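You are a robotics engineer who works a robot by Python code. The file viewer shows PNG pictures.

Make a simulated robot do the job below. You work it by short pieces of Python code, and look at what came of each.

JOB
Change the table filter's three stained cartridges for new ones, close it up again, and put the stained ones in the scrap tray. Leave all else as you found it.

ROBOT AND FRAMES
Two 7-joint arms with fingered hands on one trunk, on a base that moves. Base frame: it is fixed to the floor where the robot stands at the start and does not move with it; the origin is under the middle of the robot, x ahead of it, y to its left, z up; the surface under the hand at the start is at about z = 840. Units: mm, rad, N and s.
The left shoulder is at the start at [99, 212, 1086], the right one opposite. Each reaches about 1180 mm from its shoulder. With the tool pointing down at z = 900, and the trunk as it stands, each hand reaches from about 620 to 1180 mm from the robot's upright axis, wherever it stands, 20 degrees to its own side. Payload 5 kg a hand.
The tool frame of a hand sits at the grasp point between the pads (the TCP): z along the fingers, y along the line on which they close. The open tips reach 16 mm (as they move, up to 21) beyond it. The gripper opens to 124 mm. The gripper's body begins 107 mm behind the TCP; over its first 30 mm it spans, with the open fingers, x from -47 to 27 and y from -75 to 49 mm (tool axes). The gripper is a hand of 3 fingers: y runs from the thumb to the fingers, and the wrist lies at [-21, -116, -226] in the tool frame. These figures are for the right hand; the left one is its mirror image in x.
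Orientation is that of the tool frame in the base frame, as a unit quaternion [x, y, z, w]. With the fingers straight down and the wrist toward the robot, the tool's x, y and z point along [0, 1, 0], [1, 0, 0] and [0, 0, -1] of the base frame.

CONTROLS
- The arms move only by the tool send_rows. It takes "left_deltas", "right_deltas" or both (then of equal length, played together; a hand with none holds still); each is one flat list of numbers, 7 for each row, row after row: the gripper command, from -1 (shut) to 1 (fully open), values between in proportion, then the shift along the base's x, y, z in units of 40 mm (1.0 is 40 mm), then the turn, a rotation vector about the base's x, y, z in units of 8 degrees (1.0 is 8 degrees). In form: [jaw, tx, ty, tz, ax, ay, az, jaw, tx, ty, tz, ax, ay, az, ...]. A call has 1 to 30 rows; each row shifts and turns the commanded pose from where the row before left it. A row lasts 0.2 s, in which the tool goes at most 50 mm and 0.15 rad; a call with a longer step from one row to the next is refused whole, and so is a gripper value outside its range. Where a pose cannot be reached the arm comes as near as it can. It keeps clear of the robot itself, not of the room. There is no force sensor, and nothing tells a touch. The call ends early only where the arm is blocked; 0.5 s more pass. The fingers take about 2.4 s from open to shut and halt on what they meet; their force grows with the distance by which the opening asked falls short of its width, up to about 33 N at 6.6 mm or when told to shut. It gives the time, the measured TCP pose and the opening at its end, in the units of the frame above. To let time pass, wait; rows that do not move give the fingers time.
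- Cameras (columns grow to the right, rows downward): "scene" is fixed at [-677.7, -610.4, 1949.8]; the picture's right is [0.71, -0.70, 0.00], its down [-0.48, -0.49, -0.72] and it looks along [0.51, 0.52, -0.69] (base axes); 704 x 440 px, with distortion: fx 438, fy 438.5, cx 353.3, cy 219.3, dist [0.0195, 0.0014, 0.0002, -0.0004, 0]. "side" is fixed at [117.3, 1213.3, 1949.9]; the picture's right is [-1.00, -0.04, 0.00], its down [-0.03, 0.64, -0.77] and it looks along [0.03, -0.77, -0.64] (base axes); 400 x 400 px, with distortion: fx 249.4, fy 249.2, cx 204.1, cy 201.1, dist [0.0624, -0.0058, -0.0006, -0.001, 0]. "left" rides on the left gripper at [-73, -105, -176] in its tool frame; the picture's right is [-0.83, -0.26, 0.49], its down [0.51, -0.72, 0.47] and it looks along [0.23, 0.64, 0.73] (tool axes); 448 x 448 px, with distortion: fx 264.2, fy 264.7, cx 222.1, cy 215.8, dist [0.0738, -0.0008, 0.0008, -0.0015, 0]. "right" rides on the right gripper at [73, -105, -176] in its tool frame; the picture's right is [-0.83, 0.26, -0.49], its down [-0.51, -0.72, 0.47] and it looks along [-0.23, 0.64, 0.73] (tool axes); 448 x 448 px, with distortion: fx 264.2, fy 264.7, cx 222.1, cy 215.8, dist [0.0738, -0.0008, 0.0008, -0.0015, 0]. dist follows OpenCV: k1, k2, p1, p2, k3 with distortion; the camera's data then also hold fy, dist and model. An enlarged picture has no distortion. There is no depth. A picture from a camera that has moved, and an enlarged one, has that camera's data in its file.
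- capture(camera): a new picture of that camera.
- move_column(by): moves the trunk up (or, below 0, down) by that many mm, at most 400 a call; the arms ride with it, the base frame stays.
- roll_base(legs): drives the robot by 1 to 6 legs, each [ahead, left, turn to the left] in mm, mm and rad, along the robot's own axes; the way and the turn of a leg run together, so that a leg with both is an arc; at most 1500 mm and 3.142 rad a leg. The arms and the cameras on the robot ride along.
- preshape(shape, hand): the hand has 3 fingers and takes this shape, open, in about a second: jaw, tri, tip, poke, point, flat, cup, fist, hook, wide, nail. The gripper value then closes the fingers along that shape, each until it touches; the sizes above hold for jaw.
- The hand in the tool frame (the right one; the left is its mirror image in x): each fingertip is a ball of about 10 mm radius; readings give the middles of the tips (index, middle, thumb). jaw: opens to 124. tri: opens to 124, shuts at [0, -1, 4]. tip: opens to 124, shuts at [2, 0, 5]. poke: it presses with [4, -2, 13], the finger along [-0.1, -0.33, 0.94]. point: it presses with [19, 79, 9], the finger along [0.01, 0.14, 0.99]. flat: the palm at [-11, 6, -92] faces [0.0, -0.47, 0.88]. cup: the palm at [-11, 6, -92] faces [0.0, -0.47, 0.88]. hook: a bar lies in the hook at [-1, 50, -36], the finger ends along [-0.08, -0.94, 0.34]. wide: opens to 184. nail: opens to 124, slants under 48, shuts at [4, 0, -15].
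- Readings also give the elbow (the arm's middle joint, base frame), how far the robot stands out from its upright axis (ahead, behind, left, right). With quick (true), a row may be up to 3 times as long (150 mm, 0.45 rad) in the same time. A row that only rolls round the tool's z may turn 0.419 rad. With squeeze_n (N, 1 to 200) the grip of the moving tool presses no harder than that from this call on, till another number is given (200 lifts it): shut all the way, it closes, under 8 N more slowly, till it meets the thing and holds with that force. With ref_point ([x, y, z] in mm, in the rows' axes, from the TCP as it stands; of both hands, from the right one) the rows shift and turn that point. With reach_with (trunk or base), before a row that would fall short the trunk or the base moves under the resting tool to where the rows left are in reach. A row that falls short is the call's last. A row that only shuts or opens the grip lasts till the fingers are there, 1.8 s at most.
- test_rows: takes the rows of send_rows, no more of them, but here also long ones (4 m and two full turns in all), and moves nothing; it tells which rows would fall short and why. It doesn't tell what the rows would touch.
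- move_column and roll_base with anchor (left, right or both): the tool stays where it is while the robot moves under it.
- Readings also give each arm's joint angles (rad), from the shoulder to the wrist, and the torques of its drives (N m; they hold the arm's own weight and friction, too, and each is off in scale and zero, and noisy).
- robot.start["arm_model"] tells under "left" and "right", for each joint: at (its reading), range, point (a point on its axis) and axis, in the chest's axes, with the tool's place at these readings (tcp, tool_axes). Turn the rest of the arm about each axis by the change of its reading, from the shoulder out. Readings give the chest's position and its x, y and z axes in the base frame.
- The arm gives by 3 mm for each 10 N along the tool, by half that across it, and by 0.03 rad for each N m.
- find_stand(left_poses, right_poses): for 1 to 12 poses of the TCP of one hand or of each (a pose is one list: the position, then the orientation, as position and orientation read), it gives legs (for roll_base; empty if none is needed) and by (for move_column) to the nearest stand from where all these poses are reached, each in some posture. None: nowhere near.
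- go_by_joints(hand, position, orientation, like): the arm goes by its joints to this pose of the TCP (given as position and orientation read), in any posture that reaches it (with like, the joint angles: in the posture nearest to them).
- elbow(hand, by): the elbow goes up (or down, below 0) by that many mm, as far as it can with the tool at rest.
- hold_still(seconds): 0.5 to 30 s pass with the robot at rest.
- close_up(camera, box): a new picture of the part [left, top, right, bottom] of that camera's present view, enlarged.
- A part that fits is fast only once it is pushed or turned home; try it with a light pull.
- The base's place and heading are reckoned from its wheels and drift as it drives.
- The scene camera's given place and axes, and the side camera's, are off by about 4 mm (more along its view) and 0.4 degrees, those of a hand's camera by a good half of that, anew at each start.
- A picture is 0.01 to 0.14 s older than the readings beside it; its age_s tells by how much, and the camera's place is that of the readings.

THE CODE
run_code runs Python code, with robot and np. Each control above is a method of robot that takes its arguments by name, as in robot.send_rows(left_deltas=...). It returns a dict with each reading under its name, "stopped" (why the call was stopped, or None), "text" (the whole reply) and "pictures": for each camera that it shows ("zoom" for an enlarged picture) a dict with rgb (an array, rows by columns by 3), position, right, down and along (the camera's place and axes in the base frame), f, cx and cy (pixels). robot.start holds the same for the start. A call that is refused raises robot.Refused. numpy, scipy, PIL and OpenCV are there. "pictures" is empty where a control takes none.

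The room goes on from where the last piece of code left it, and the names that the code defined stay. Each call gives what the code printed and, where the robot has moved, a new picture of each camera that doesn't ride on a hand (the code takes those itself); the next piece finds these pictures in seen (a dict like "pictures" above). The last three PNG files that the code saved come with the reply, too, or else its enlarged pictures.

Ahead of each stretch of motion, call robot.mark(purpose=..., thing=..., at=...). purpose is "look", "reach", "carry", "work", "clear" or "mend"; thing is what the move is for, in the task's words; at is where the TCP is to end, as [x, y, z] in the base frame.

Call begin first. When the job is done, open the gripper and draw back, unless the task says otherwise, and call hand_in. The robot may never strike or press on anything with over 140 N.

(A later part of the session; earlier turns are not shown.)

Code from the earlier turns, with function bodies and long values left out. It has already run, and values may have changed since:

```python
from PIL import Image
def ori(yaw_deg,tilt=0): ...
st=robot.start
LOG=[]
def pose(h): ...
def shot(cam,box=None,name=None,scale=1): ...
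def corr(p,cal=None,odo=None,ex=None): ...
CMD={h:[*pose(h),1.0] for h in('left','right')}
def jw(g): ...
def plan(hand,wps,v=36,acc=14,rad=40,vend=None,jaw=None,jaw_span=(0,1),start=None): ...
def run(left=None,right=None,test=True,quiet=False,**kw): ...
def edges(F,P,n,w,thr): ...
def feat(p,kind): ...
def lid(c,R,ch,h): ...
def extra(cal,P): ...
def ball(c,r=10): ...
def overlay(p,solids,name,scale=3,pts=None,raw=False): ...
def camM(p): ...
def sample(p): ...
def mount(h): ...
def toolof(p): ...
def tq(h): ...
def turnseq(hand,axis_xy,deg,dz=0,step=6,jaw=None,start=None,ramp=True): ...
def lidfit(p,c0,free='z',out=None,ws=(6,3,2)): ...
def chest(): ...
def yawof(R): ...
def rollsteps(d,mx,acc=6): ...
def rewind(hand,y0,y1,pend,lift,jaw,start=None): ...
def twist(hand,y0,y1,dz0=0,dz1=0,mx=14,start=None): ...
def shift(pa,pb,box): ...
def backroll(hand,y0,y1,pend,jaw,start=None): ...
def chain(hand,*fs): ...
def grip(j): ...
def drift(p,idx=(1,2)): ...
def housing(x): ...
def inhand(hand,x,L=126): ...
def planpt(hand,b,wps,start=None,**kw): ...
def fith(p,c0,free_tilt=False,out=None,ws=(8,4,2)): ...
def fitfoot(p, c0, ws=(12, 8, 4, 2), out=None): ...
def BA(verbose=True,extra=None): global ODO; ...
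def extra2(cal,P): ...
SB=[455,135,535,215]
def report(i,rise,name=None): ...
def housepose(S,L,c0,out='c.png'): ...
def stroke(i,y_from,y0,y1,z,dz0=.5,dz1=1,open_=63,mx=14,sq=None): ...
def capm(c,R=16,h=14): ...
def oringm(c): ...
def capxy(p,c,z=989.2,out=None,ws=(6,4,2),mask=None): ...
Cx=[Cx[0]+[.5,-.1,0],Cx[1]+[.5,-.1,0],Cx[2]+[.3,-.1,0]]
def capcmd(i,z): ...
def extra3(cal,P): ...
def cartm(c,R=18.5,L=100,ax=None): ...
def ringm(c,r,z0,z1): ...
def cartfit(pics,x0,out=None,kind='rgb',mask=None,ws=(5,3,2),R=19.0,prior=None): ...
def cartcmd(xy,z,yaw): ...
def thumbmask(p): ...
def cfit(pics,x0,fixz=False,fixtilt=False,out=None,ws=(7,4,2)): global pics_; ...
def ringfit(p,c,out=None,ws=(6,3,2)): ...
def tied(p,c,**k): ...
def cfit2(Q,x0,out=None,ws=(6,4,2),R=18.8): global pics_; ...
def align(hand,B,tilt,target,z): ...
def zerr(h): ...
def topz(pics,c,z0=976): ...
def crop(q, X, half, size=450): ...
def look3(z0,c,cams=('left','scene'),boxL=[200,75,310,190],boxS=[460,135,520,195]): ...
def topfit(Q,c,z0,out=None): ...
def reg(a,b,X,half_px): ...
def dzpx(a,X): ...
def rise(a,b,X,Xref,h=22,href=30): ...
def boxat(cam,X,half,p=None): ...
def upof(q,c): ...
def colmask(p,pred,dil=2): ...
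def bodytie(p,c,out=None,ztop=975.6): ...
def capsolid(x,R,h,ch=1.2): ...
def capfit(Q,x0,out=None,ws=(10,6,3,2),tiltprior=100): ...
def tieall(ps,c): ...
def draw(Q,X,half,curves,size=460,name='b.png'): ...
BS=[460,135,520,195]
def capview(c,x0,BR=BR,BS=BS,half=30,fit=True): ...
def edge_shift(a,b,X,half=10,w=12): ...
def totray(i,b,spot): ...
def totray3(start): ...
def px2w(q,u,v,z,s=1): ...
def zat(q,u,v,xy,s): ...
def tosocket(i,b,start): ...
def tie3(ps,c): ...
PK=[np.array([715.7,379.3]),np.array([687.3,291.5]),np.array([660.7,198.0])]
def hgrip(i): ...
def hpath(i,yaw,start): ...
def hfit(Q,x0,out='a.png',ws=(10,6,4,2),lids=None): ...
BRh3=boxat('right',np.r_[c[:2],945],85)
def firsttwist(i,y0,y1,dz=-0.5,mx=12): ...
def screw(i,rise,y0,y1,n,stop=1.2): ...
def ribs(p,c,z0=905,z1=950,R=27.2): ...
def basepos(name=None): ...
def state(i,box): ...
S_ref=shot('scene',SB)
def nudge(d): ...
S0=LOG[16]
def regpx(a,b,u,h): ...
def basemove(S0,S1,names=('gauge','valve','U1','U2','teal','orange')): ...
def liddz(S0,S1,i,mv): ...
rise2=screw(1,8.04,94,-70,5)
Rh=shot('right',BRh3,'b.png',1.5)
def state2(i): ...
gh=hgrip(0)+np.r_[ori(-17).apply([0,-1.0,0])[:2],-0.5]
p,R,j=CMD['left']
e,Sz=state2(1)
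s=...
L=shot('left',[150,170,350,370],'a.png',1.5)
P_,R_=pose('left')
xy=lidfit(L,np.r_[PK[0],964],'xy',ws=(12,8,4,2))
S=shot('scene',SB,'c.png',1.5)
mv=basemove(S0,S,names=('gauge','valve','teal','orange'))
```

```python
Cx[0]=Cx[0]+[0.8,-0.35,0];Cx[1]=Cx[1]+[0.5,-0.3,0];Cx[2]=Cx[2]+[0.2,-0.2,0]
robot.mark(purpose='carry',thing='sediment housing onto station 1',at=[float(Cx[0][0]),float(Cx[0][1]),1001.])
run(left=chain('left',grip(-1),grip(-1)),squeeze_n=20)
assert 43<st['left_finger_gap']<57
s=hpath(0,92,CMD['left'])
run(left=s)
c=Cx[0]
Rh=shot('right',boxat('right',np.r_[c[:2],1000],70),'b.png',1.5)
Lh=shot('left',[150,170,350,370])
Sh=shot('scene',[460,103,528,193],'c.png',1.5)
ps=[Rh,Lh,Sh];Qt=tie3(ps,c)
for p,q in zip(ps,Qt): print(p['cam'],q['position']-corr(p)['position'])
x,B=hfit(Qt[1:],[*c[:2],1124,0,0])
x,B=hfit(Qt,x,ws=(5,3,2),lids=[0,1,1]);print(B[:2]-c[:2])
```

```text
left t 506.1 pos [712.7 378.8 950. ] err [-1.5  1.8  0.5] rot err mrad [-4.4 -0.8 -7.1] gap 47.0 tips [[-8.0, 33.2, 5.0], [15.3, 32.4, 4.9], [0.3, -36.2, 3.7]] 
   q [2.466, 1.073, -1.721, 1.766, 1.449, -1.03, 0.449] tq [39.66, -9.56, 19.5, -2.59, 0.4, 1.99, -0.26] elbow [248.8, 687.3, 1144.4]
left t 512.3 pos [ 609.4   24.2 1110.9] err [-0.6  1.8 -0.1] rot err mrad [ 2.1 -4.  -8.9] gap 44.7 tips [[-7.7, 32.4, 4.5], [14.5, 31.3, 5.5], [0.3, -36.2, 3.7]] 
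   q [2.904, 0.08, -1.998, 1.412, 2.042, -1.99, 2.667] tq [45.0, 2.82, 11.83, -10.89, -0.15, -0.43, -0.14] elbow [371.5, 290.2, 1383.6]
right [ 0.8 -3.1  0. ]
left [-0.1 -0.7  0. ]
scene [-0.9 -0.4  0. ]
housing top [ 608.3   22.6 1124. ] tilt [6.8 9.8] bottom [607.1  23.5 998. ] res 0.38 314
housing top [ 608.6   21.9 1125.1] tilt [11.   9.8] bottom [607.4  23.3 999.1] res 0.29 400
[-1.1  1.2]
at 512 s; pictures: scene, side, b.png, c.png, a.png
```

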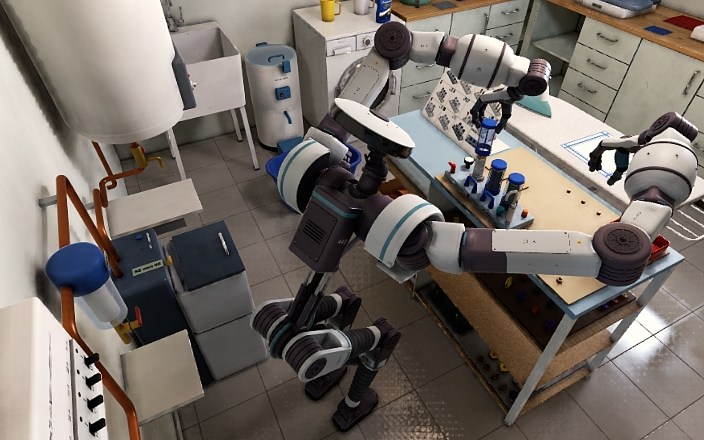

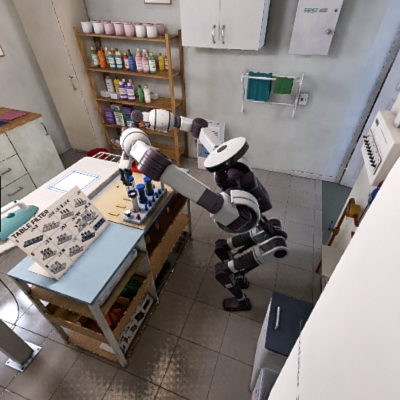

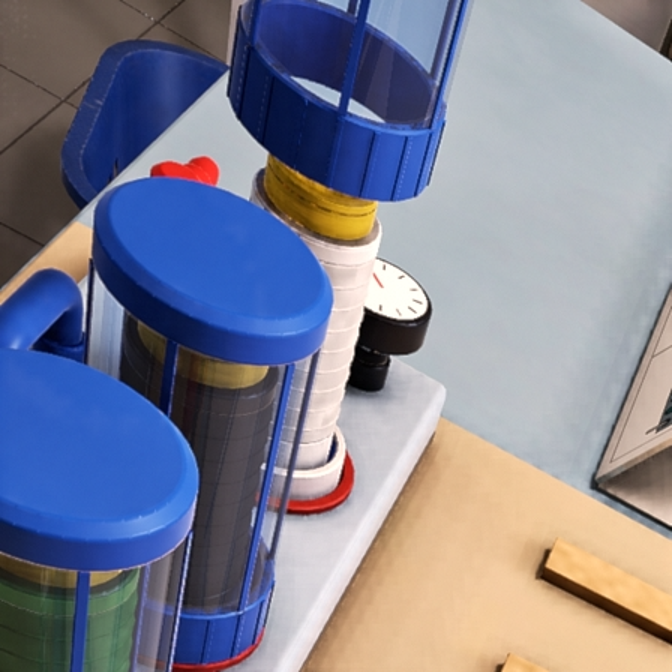

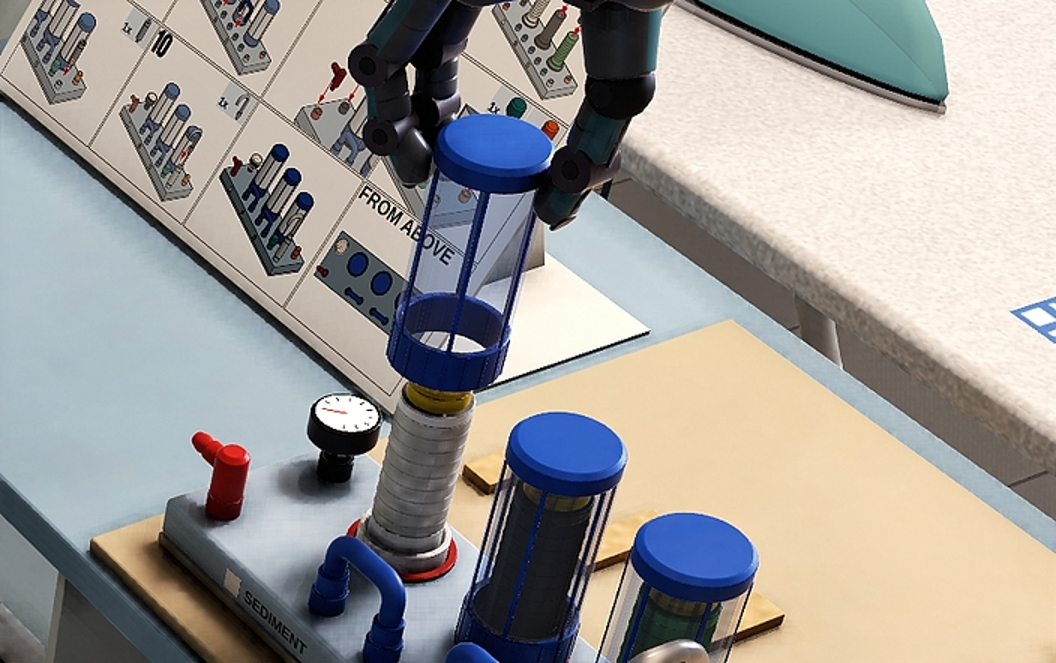

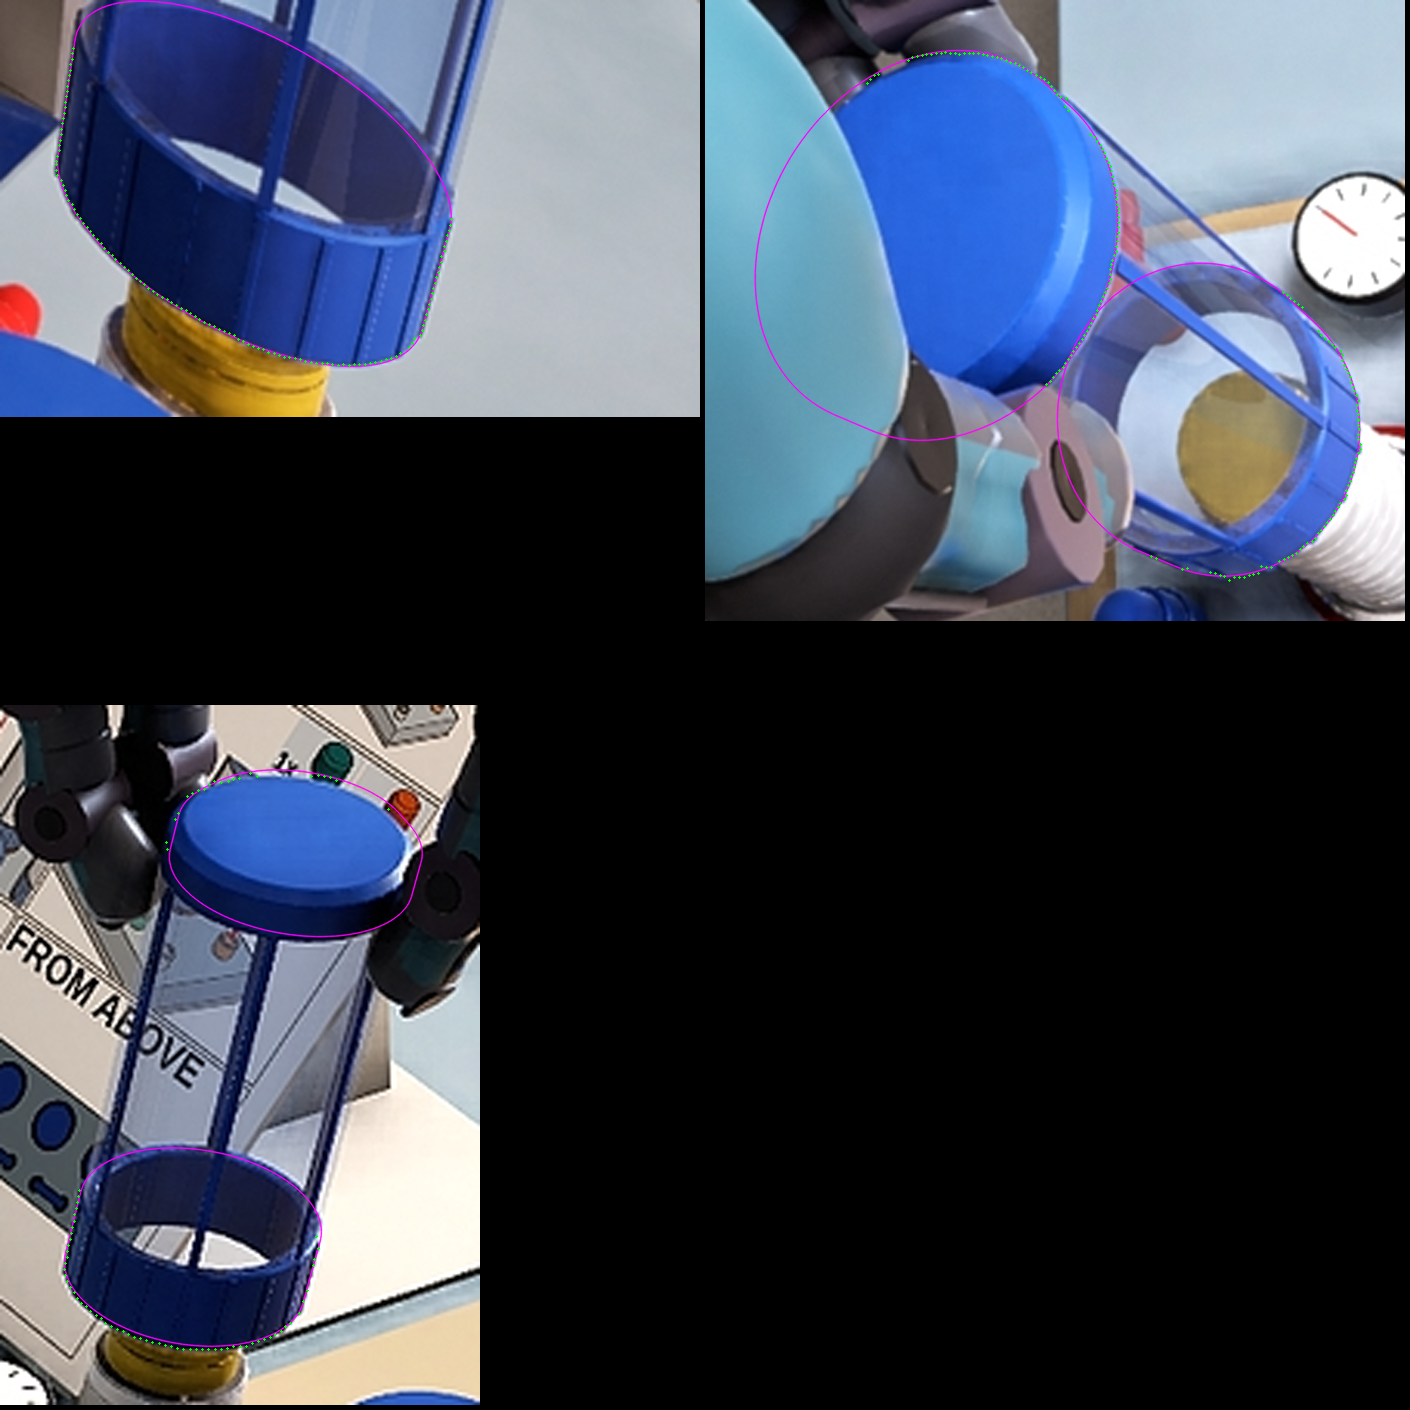

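```python
pa,Ra=align('left',B,x[3:5]*0.3,c[:2]+[-0.3,0.7],896.5)
s=plan('left',[(pa+[0,0,92],Ra,8),(pa,Ra,18)],v=18,acc=7,rad=2)
run(left=s)
BRh1=boxat('right',np.r_[c[:2],950],65)
Rh=shot('right',BRh1);Lh=shot('left',[150,170,350,370]);Sh=shot('scene',BS)
ps=[Rh,Lh,Sh];Qt=tie3(ps,c)
for p,q in zip(ps,Qt): print(p['cam'],q['position']-corr(p)['position'])
x,B=hfit(Qt[1:],[*c[:2],1022.,0,0])
x,B=hfit(Qt[1:],x,ws=(5,3,2));print(B[:2]-c[:2])
```

```text
left t 514.5 pos [ 611.1   24.2 1008. ] err [ 0.6  1.9 -0.4] rot err mrad [ 5.4 -1.  -8.9] gap 44.7 tips [[-7.7, 32.4, 4.5], [14.5, 31.3, 5.5], [0.3, -36.2, 3.7]] 
   q [2.805, 0.08, -2.049, 1.508, 1.997, -1.868, 2.77] tq [46.4, 2.96, 12.63, -8.64, -0.26, -0.44, -0.1] elbow [397.9, 287.7, 1344.2]
right [ 0.8 -2.8  0. ]
left [0.8 0.4 0. ]
scene [-0.9 -0.4  0. ]
housing top [ 608.8   23.4 1020.1] tilt [-9.8  2.5] bottom [608.5  22.2 894.1] res 0.38 342
housing top [ 608.8   23.4 1020.1] tilt [-9.7  2.6] bottom [608.5  22.2 894.1] res 0.37 342
[-0.   0.1]
at 515 s; pictures: scene, side, a.png
```

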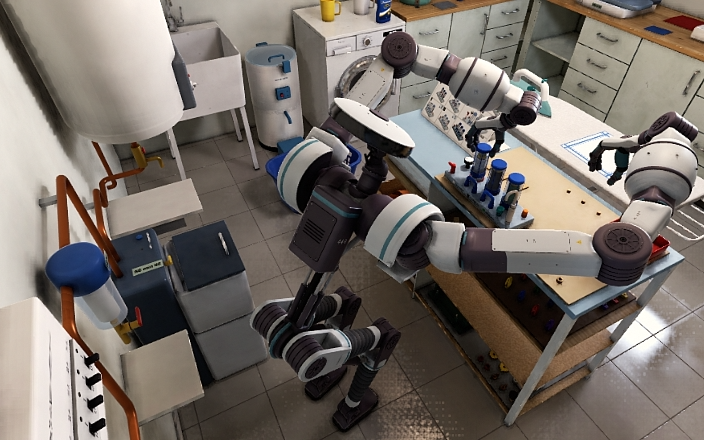

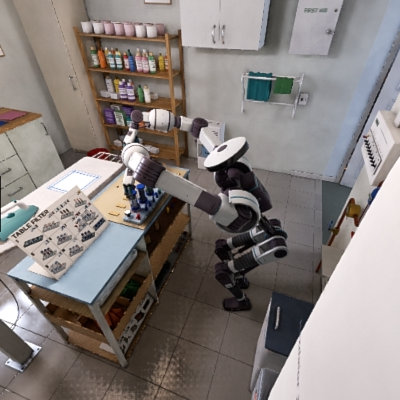

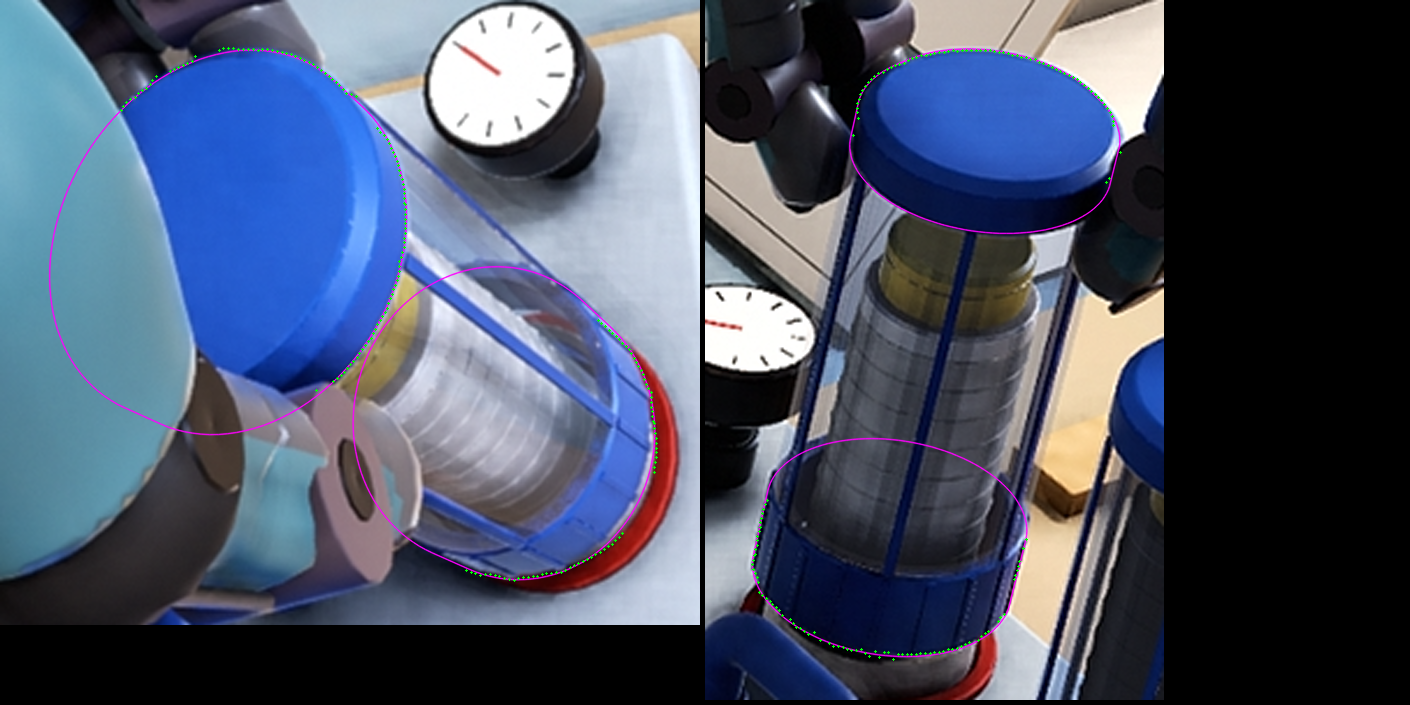

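```python
pa,Ra=align('left',B,x[3:5]*0.3,c[:2],885.3)
robot.mark(purpose='work',thing='sediment housing: screw on',at=[float(c[0]),float(c[1]),992.])
run(left=plan('left',[(pa,Ra)],v=4,acc=3))
Lh=shot('left',[150,170,350,370]);Sh=shot('scene',BS)
Qt=[corr(p) for p in (Lh,Sh)]
for q,d in zip(Qt,([.6,.4,0],[-.9,-.4,0])): q['position']=q['position']+d
x,B=hfit(Qt,[*c[:2],1015,0,0]);print(B[:2]-c[:2])
z0,S=report(0,9)
assert abs(z0-9.2)<0.6 and np.linalg.norm(B[:2]-c[:2])<1.8
run(left=firsttwist(0,92,-69),squeeze_n=24)
z,S=report(0,z0-161/120,'a.png');rise1=z
```

```text
left t 515.6 pos [ 608.9   23.4 1004. ] err [-1.5  1.6  4.5] rot err mrad [ 2.5 -2.3 -8.9] gap 44.6 tips [[-7.7, 32.4, 4.5], [14.5, 31.3, 5.5], [0.3, -36.2, 3.7]] 
   q [2.796, 0.079, -2.051, 1.511, 1.991, -1.864, 2.777] tq [42.27, 2.25, 11.84, -8.62, -0.04, 0.41, -0.4] elbow [402.1, 290.2, 1342.3]
housing top [ 608.6   22.7 1014.2] tilt [-2.7  1.1] bottom [608.5  22.4 888.2] res 0.28 346
[0.  0.3]
t 515.6 rise 9.01 (expected 9.00) err [-1.5  1.6  4.5] rot [ 2.5 -2.3 -8.9] gap 44.6 q5,6 [-1.864, 2.777] tq [42.27, 2.25, 11.84, -8.62, -0.04, 0.41, -0.4]
left t 519.3 pos [ 607.1   21.  1000.4] err [-1.   0.2  1.4] rot err mrad [-1.9 -0.1 -4.7] gap 44.9 tips [[-9.2, 30.8, 4.5], [16.3, 30.8, 4.2], [-0.8, -36.1, 4.7]] 
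   q [2.416, 0.621, -1.55, 1.81, 1.787, -1.025, -0.014] tq [43.83, -3.69, 17.62, -4.99, -0.02, 1.84, -0.29] elbow [392.1, 531.9, 1175.2]
t 519.3 rise 7.70 (expected 7.67) err [-1.   0.2  1.4] rot [-1.9 -0.1 -4.7] gap 44.9 q5,6 [-1.025, -0.014] tq [43.83, -3.69, 17.62, -4.99, -0.02, 1.84, -0.29]
at 519 s; pictures: scene, side, a.png
```

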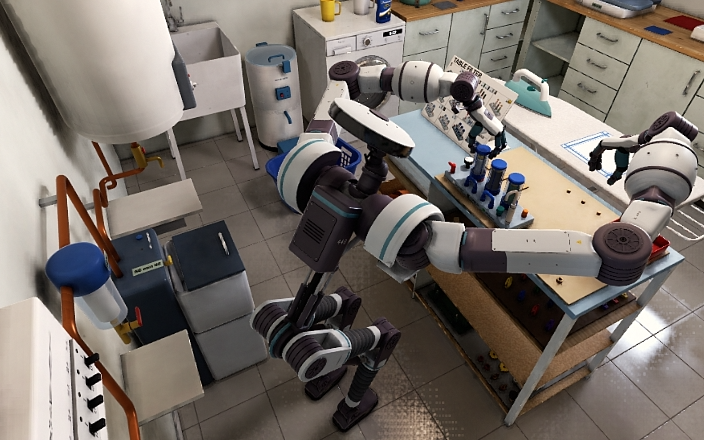

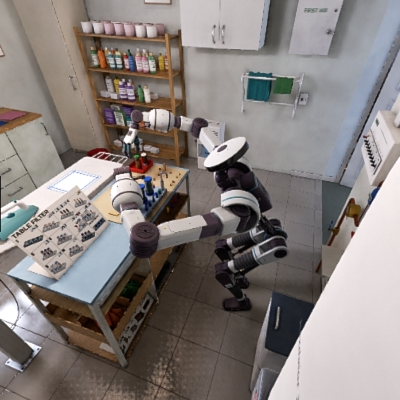

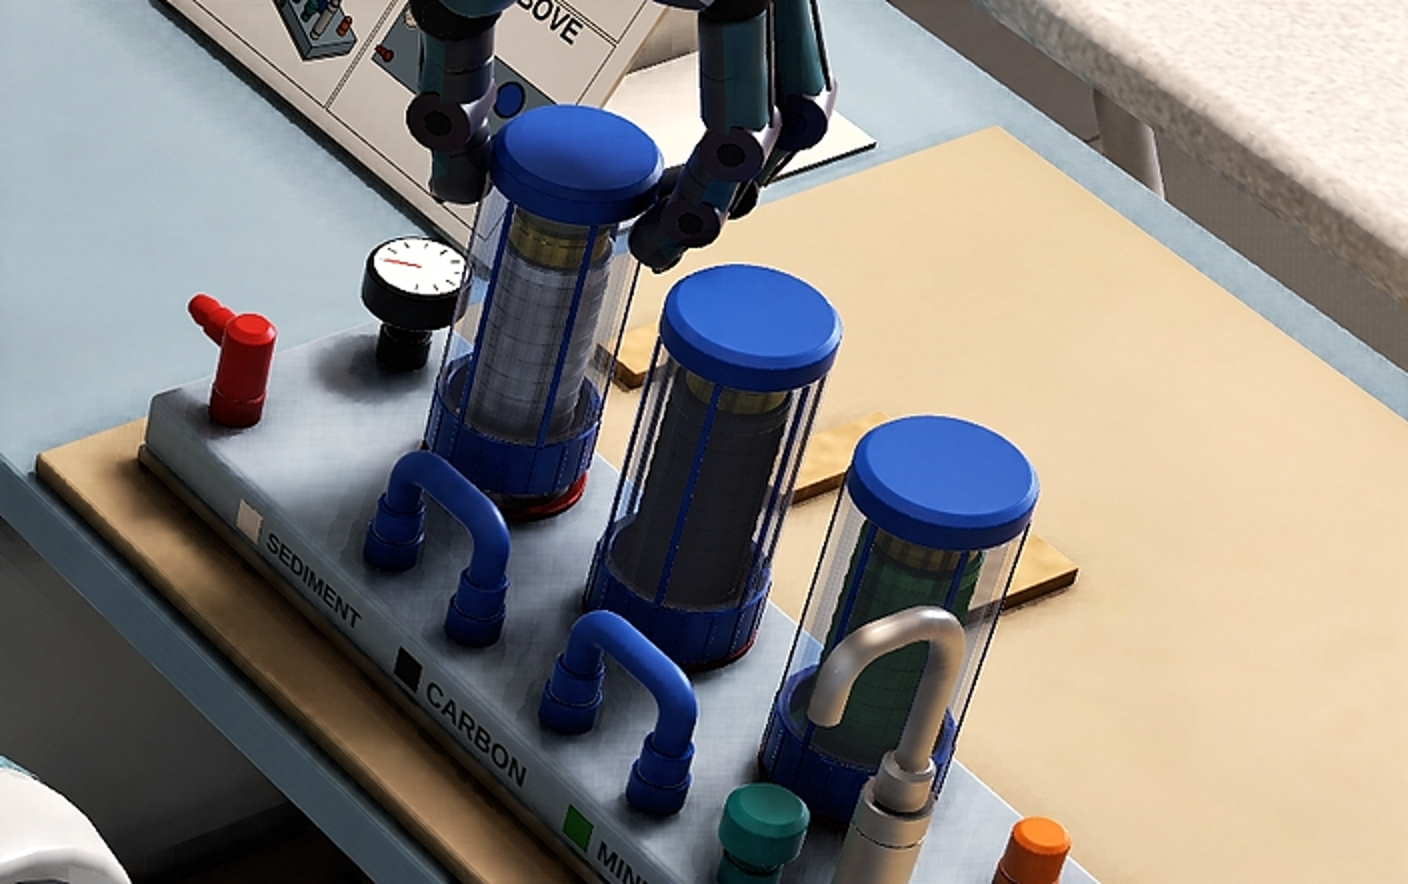

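```python
rise1=screw(0,7.7,97,-69,5)
z,S=report(0,rise1,'a.png')
Sz=shot('scene',[465,146,525,206]);print('H2 ribs',ribs(Sz,Cx[1]-[0.5,-0.3,0],912,950))
```

```text
t 527.6 rise 6.34 (expected 6.32) err [-2.3  1.4  1.5] rot [  0.4  -2.  -14.5] gap 45.9 q5,6 [-1.002, -0.03] tq [44.56, -5.62, 19.05, -6.13, -0.44, 3.02, -0.34]
t 535.5 rise 5.00 (expected 4.96) err [-0.5  1.2  0.9] rot [ -6.4  -9.3 -14.5] gap 46.3 q5,6 [-1.007, -0.028] tq [45.12, -4.24, 18.68, -4.24, -0.09, 1.42, -0.35]
t 542.9 rise 3.63 (expected 3.62) err [-1.   0.3  0.2] rot [ -3.6  -2.7 -16.8] gap 44.7 q5,6 [-1.016, -0.031] tq [45.58, -5.11, 18.69, -4.93, 0.07, 2.35, -0.47]
t 550.6 rise 2.27 (expected 2.25) err [-1.1 -0.3  0.1] rot [ -2.   -0.4 -16.8] gap 44.3 q5,6 [-0.993, -0.037] tq [43.92, -3.47, 17.82, -6.34, -0.31, 2.29, -0.52]
t 558.4 rise 0.98 (expected 0.89) err [-1.  -0.7  0.3] rot [ -2.5  -8.6 -18.8] gap 45.4 q5,6 [-0.998, -0.04] tq [45.55, -3.84, 20.94, -6.38, -0.39, 3.47, -0.36]
t 558.4 rise 0.98 (expected 0.98) err [-1.  -0.7  0.3] rot [ -2.5  -8.6 -18.8] gap 45.4 q5,6 [-0.998, -0.04] tq [45.55, -3.84, 20.94, -6.38, -0.39, 3.47, -0.36]
H2 ribs [(-165.4, 0.37), (-134.9, 0.07)]
at 558 s; pictures: scene, side, a.png
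```

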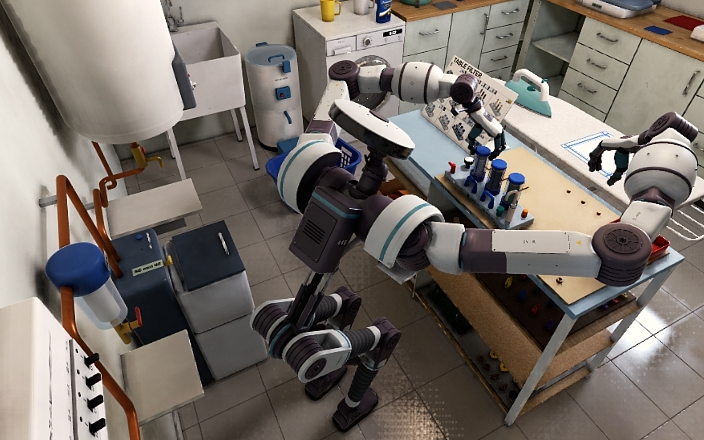

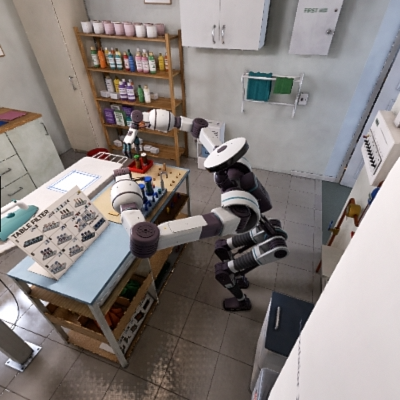

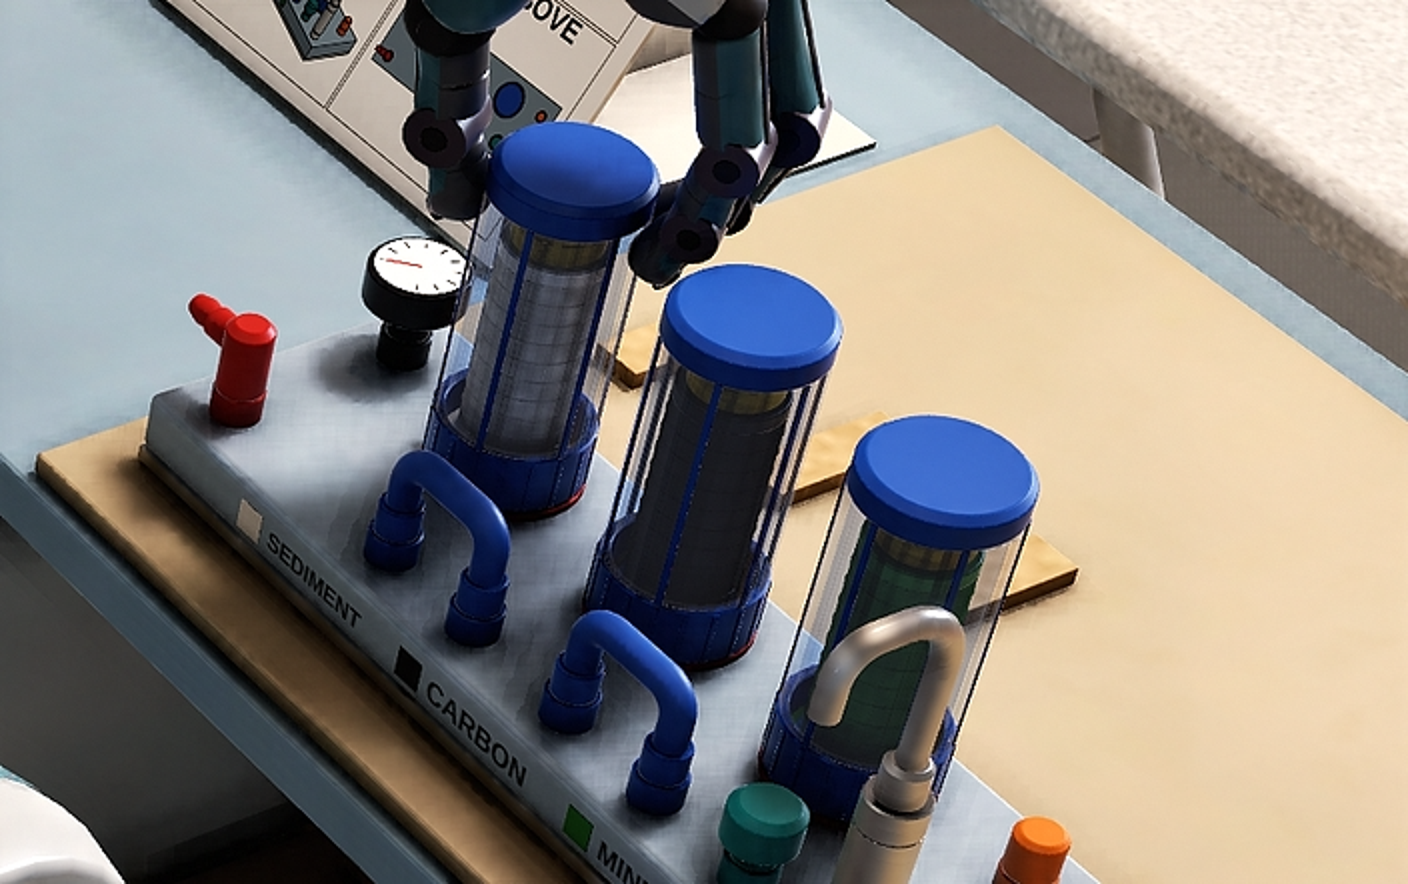

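```python
S_ref=shot('scene',SB)
r=stroke(0,-69,97,-38,993.1,dz0=-.8,dz1=-.8,sq=24)
e,Sz=state2(0)
for k in range(3):
    if e>24 or st['left_joint torques'][6]<-1.2: break
    nudge(11);e,Sz=state2(0)
Image.fromarray(Sz['rgb']).resize((1056,663)).save('a.png')
```

```text
yaw -38 rise -0.02 ribs [(-175.7, 0.36), (-113.9, 0.33)] tq [0.49, 3.43, -0.53] rot err z 5.4 thumb x -7.2 base px [-0.2  0.3] [-0.  0.]
yaw -49 rise -0.03 ribs [(-178.7, 0.34), (-151.4, 0.06), (-116.7, 0.32)] tq [-0.39, 2.4, -0.99] rot err z 10.1 thumb x -7.2 base px [-0.1  0.3] [-0.   0.1]
yaw -60 rise -0.05 ribs [(-181.7, 0.33), (-154.2, 0.06), (-119.7, 0.35)] tq [-0.27, 2.74, -1.27] rot err z 23.1 thumb x -7.7 base px [0.1 0. ] [0. 0.]
at 568 s; pictures: scene, side, a.png
```

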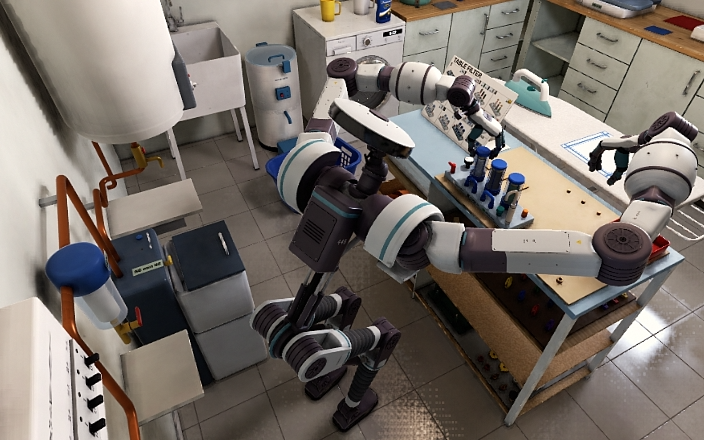

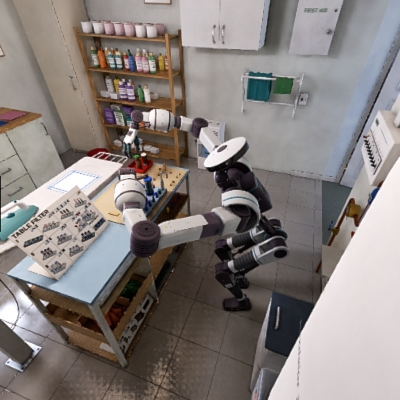

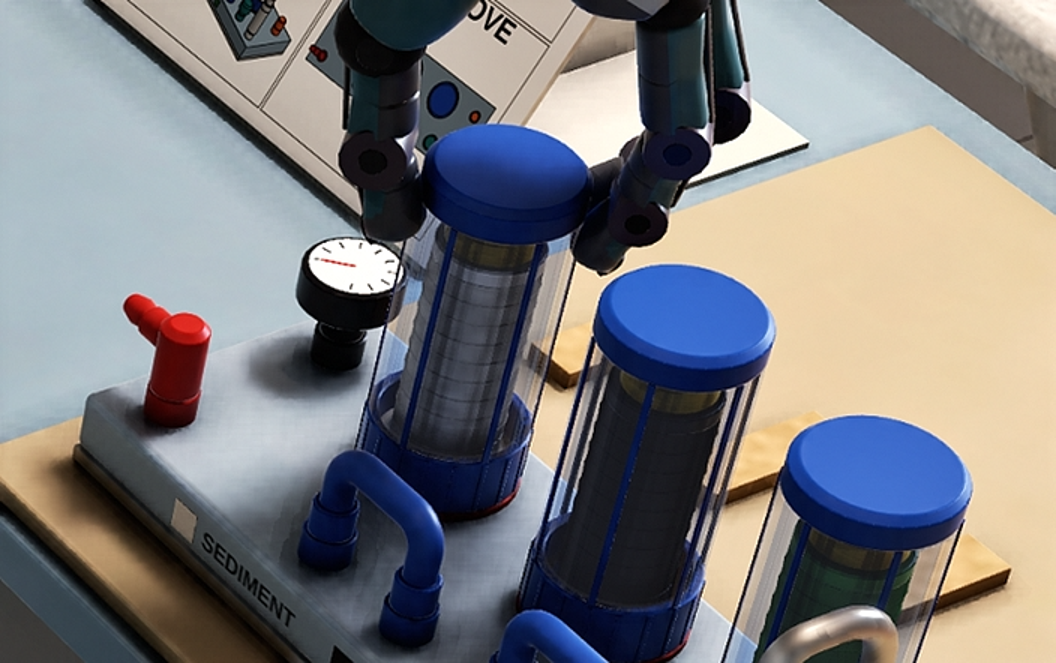

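```python
p,R,j=CMD['left']
END=np.array([590.,240,1100])
robot.mark(purpose='clear',thing='sediment housing',at=list(END))
run(left=chain('left',lambda c_:[(p,ori(-54),-1)],grip(jw(63))),quiet=True)
print(st['left_finger_gap']);assert st['left_finger_gap']>58
sl=plan('left',[(np.r_[p[:2],1065],ori(-54),20),(END,ori(-60))],rad=25,jaw=1,jaw_span=(.3,1))
pr,Rr_,jr=CMD['right']
sr=[(pr,Rr_,1)]*len(sl)
run(left=sl,right=sr)
S=shot('scene',SB,'a.png',2)
mv=basemove(S0,S,names=('gauge','valve','teal','orange'))
for i in (2,1,0): liddz(S0 if i else LOG[16],S,i,mv)
shot('scene',[590,195,690,275],'b.png',1.5)
shot('left',None,'c.png',2)
```

```text
64.3
left t 572.3 pos [ 591.3  238.3 1102.5] err [ 1.3 -1.7  2.5] rot err mrad [ -3.9  -1.  -14.2] gap 118.2 tips [[-7.9, 70.0, 4.5], [15.9, 72.1, 5.1], [1.0, -72.5, 2.2]] 
   q [2.553, 0.986, -1.492, 1.847, 1.965, -1.225, -0.154] tq [36.01, -11.0, 17.73, -4.09, 0.94, 1.9, -0.22] elbow [267.1, 662.5, 1184.0]
right t 572.3 pos [ 689.  -363.7 1067. ] err [ 1.   1.3 -3. ] rot err mrad [ 5.8 -1.5 -2.2] gap 116.9 tips [[9.9, 71.0, 3.9], [-16.4, 71.3, 5.2], [0.7, -72.2, 2.0]] 
   q [-0.48, 2.053, 1.349, 1.344, 2.208, -1.349, -0.827] tq [38.08, 16.82, 15.67, -4.52, 0.55, 0.82, -0.12] elbow [224.9, -549.5, 1188.0]
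   gauge [ 5.8 -1.8] 0.911 [ 4.8 -1.6]
   valve [ 3.9 -2.1] 0.998 [ 4.  -0.5]
   teal [ 1.9 -1.8] 0.987 [2.3 0.1]
   orange [ 2.1 -1.3] 0.997 [ 2.  -0.3]
base moved [ 3.3 -0.6] deg -0.46
lid 3 start xy [ 552.6 -149.1] now [ 555.  -149.7] height change -0.01
lid 2 start xy [578.9 -63.1] now [582.  -63.9] height change -0.12
lid 1 start xy [605.   23.2] now [608.8  22.2] height change -0.15
at 574 s; pictures: scene, side, a.png, b.png, c.png
```

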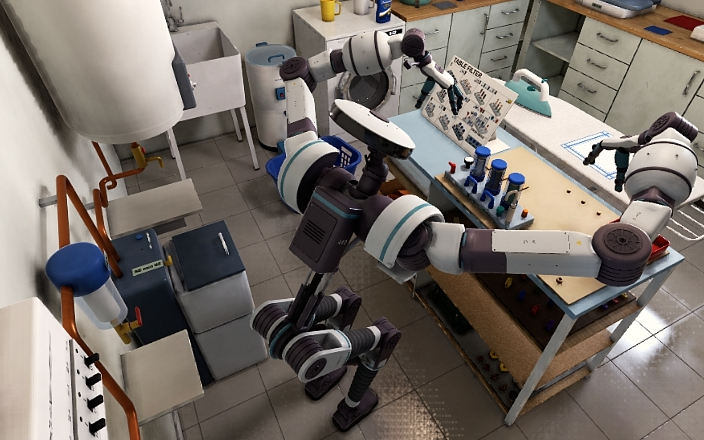

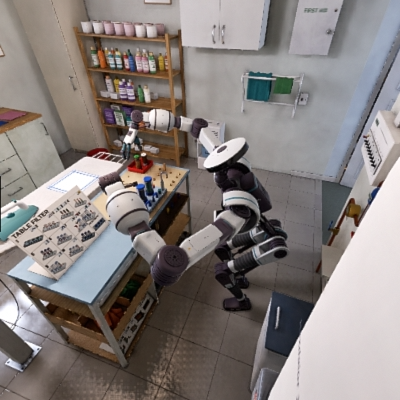

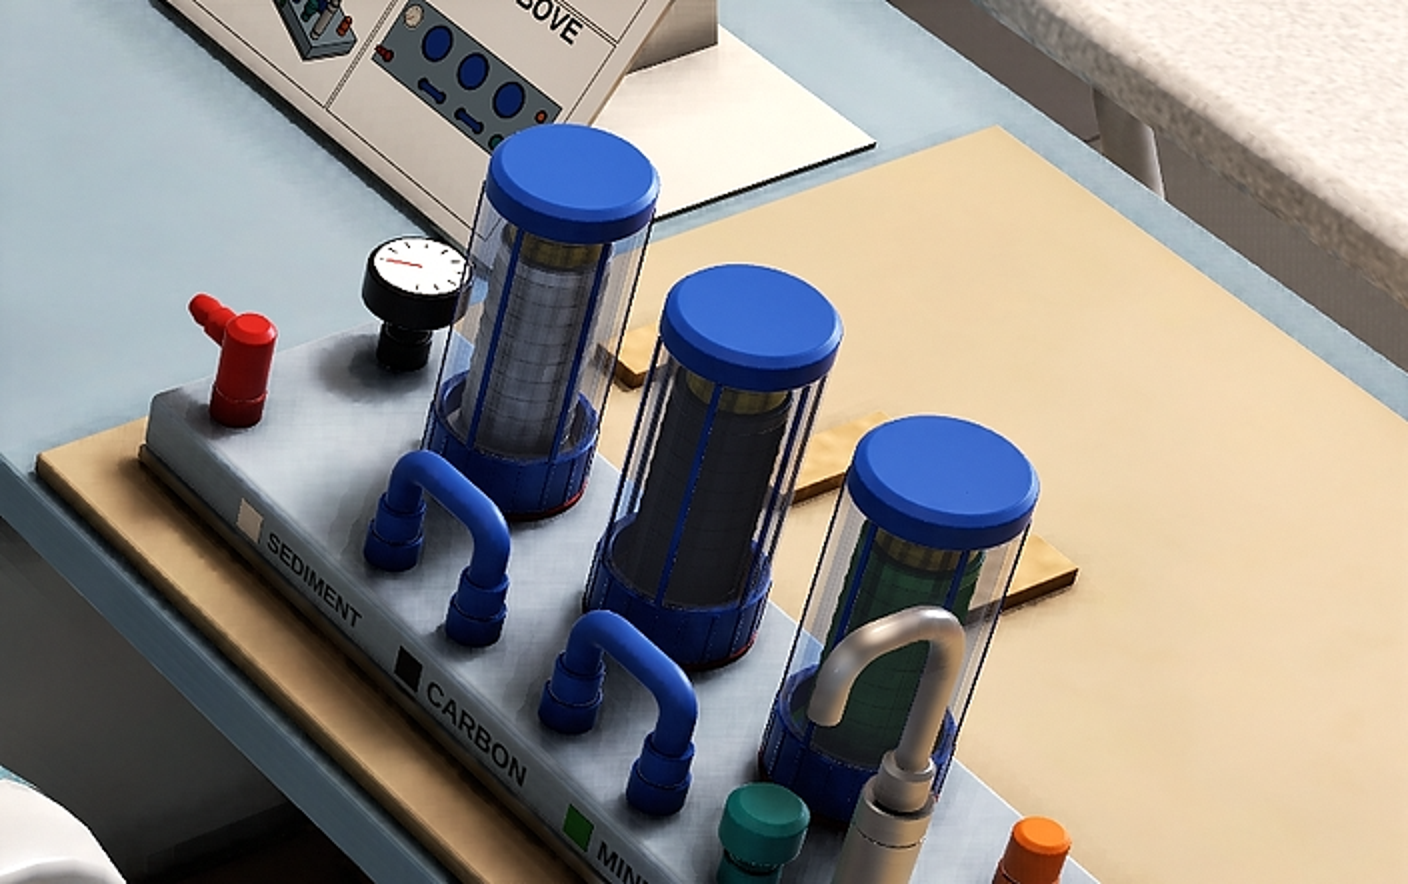

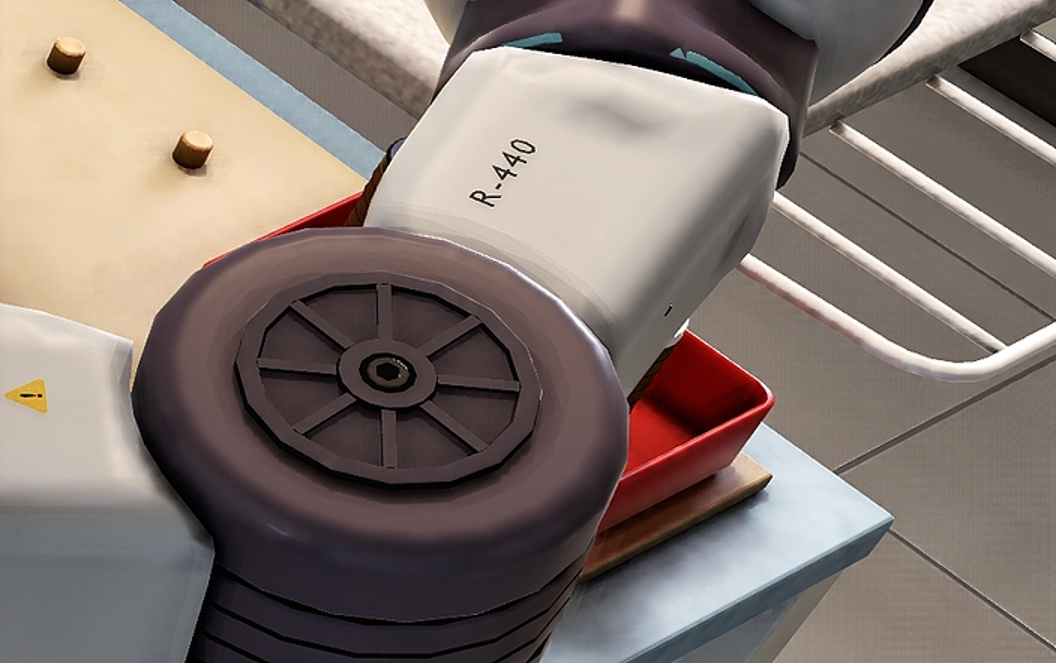

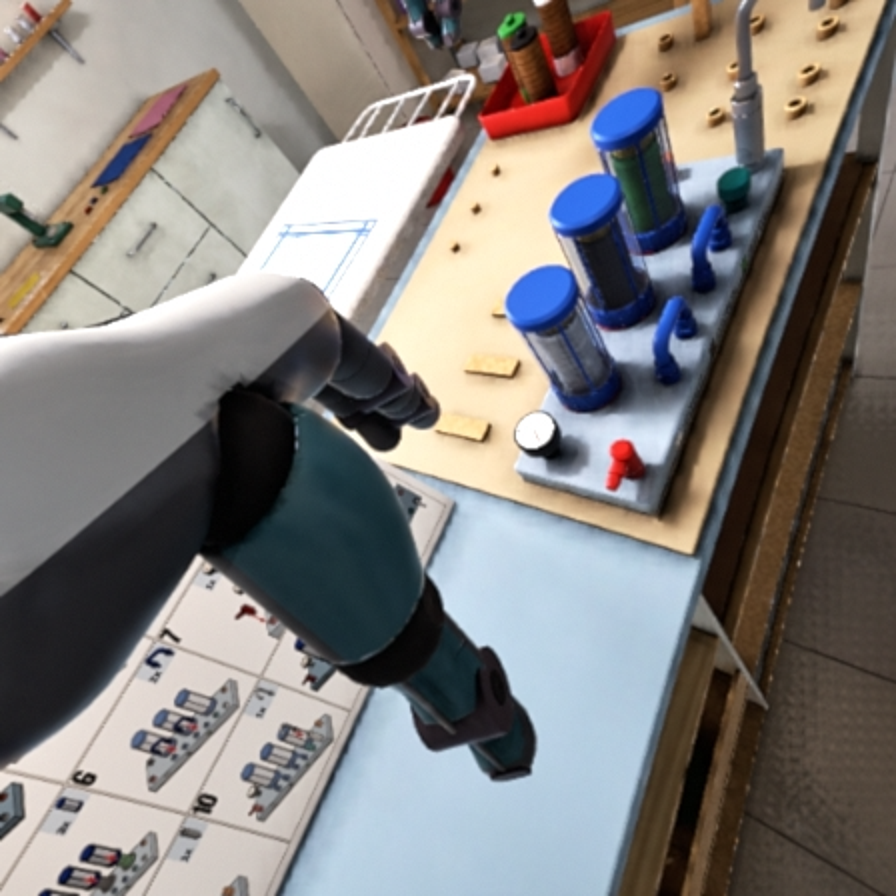

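```python
shot('side',[108,135,178,205],'a.png',2)
a=robot.start['pictures']['scene']['rgb'];b=shot('scene')['rgb']
Image.fromarray(np.vstack([a,b])).resize((1056,1320),Image.BICUBIC).save('b.png')
shot('right',[60,20,260,220],'c.png',2);
```

```text
at 578 s; pictures: a.png, b.png, c.png
```

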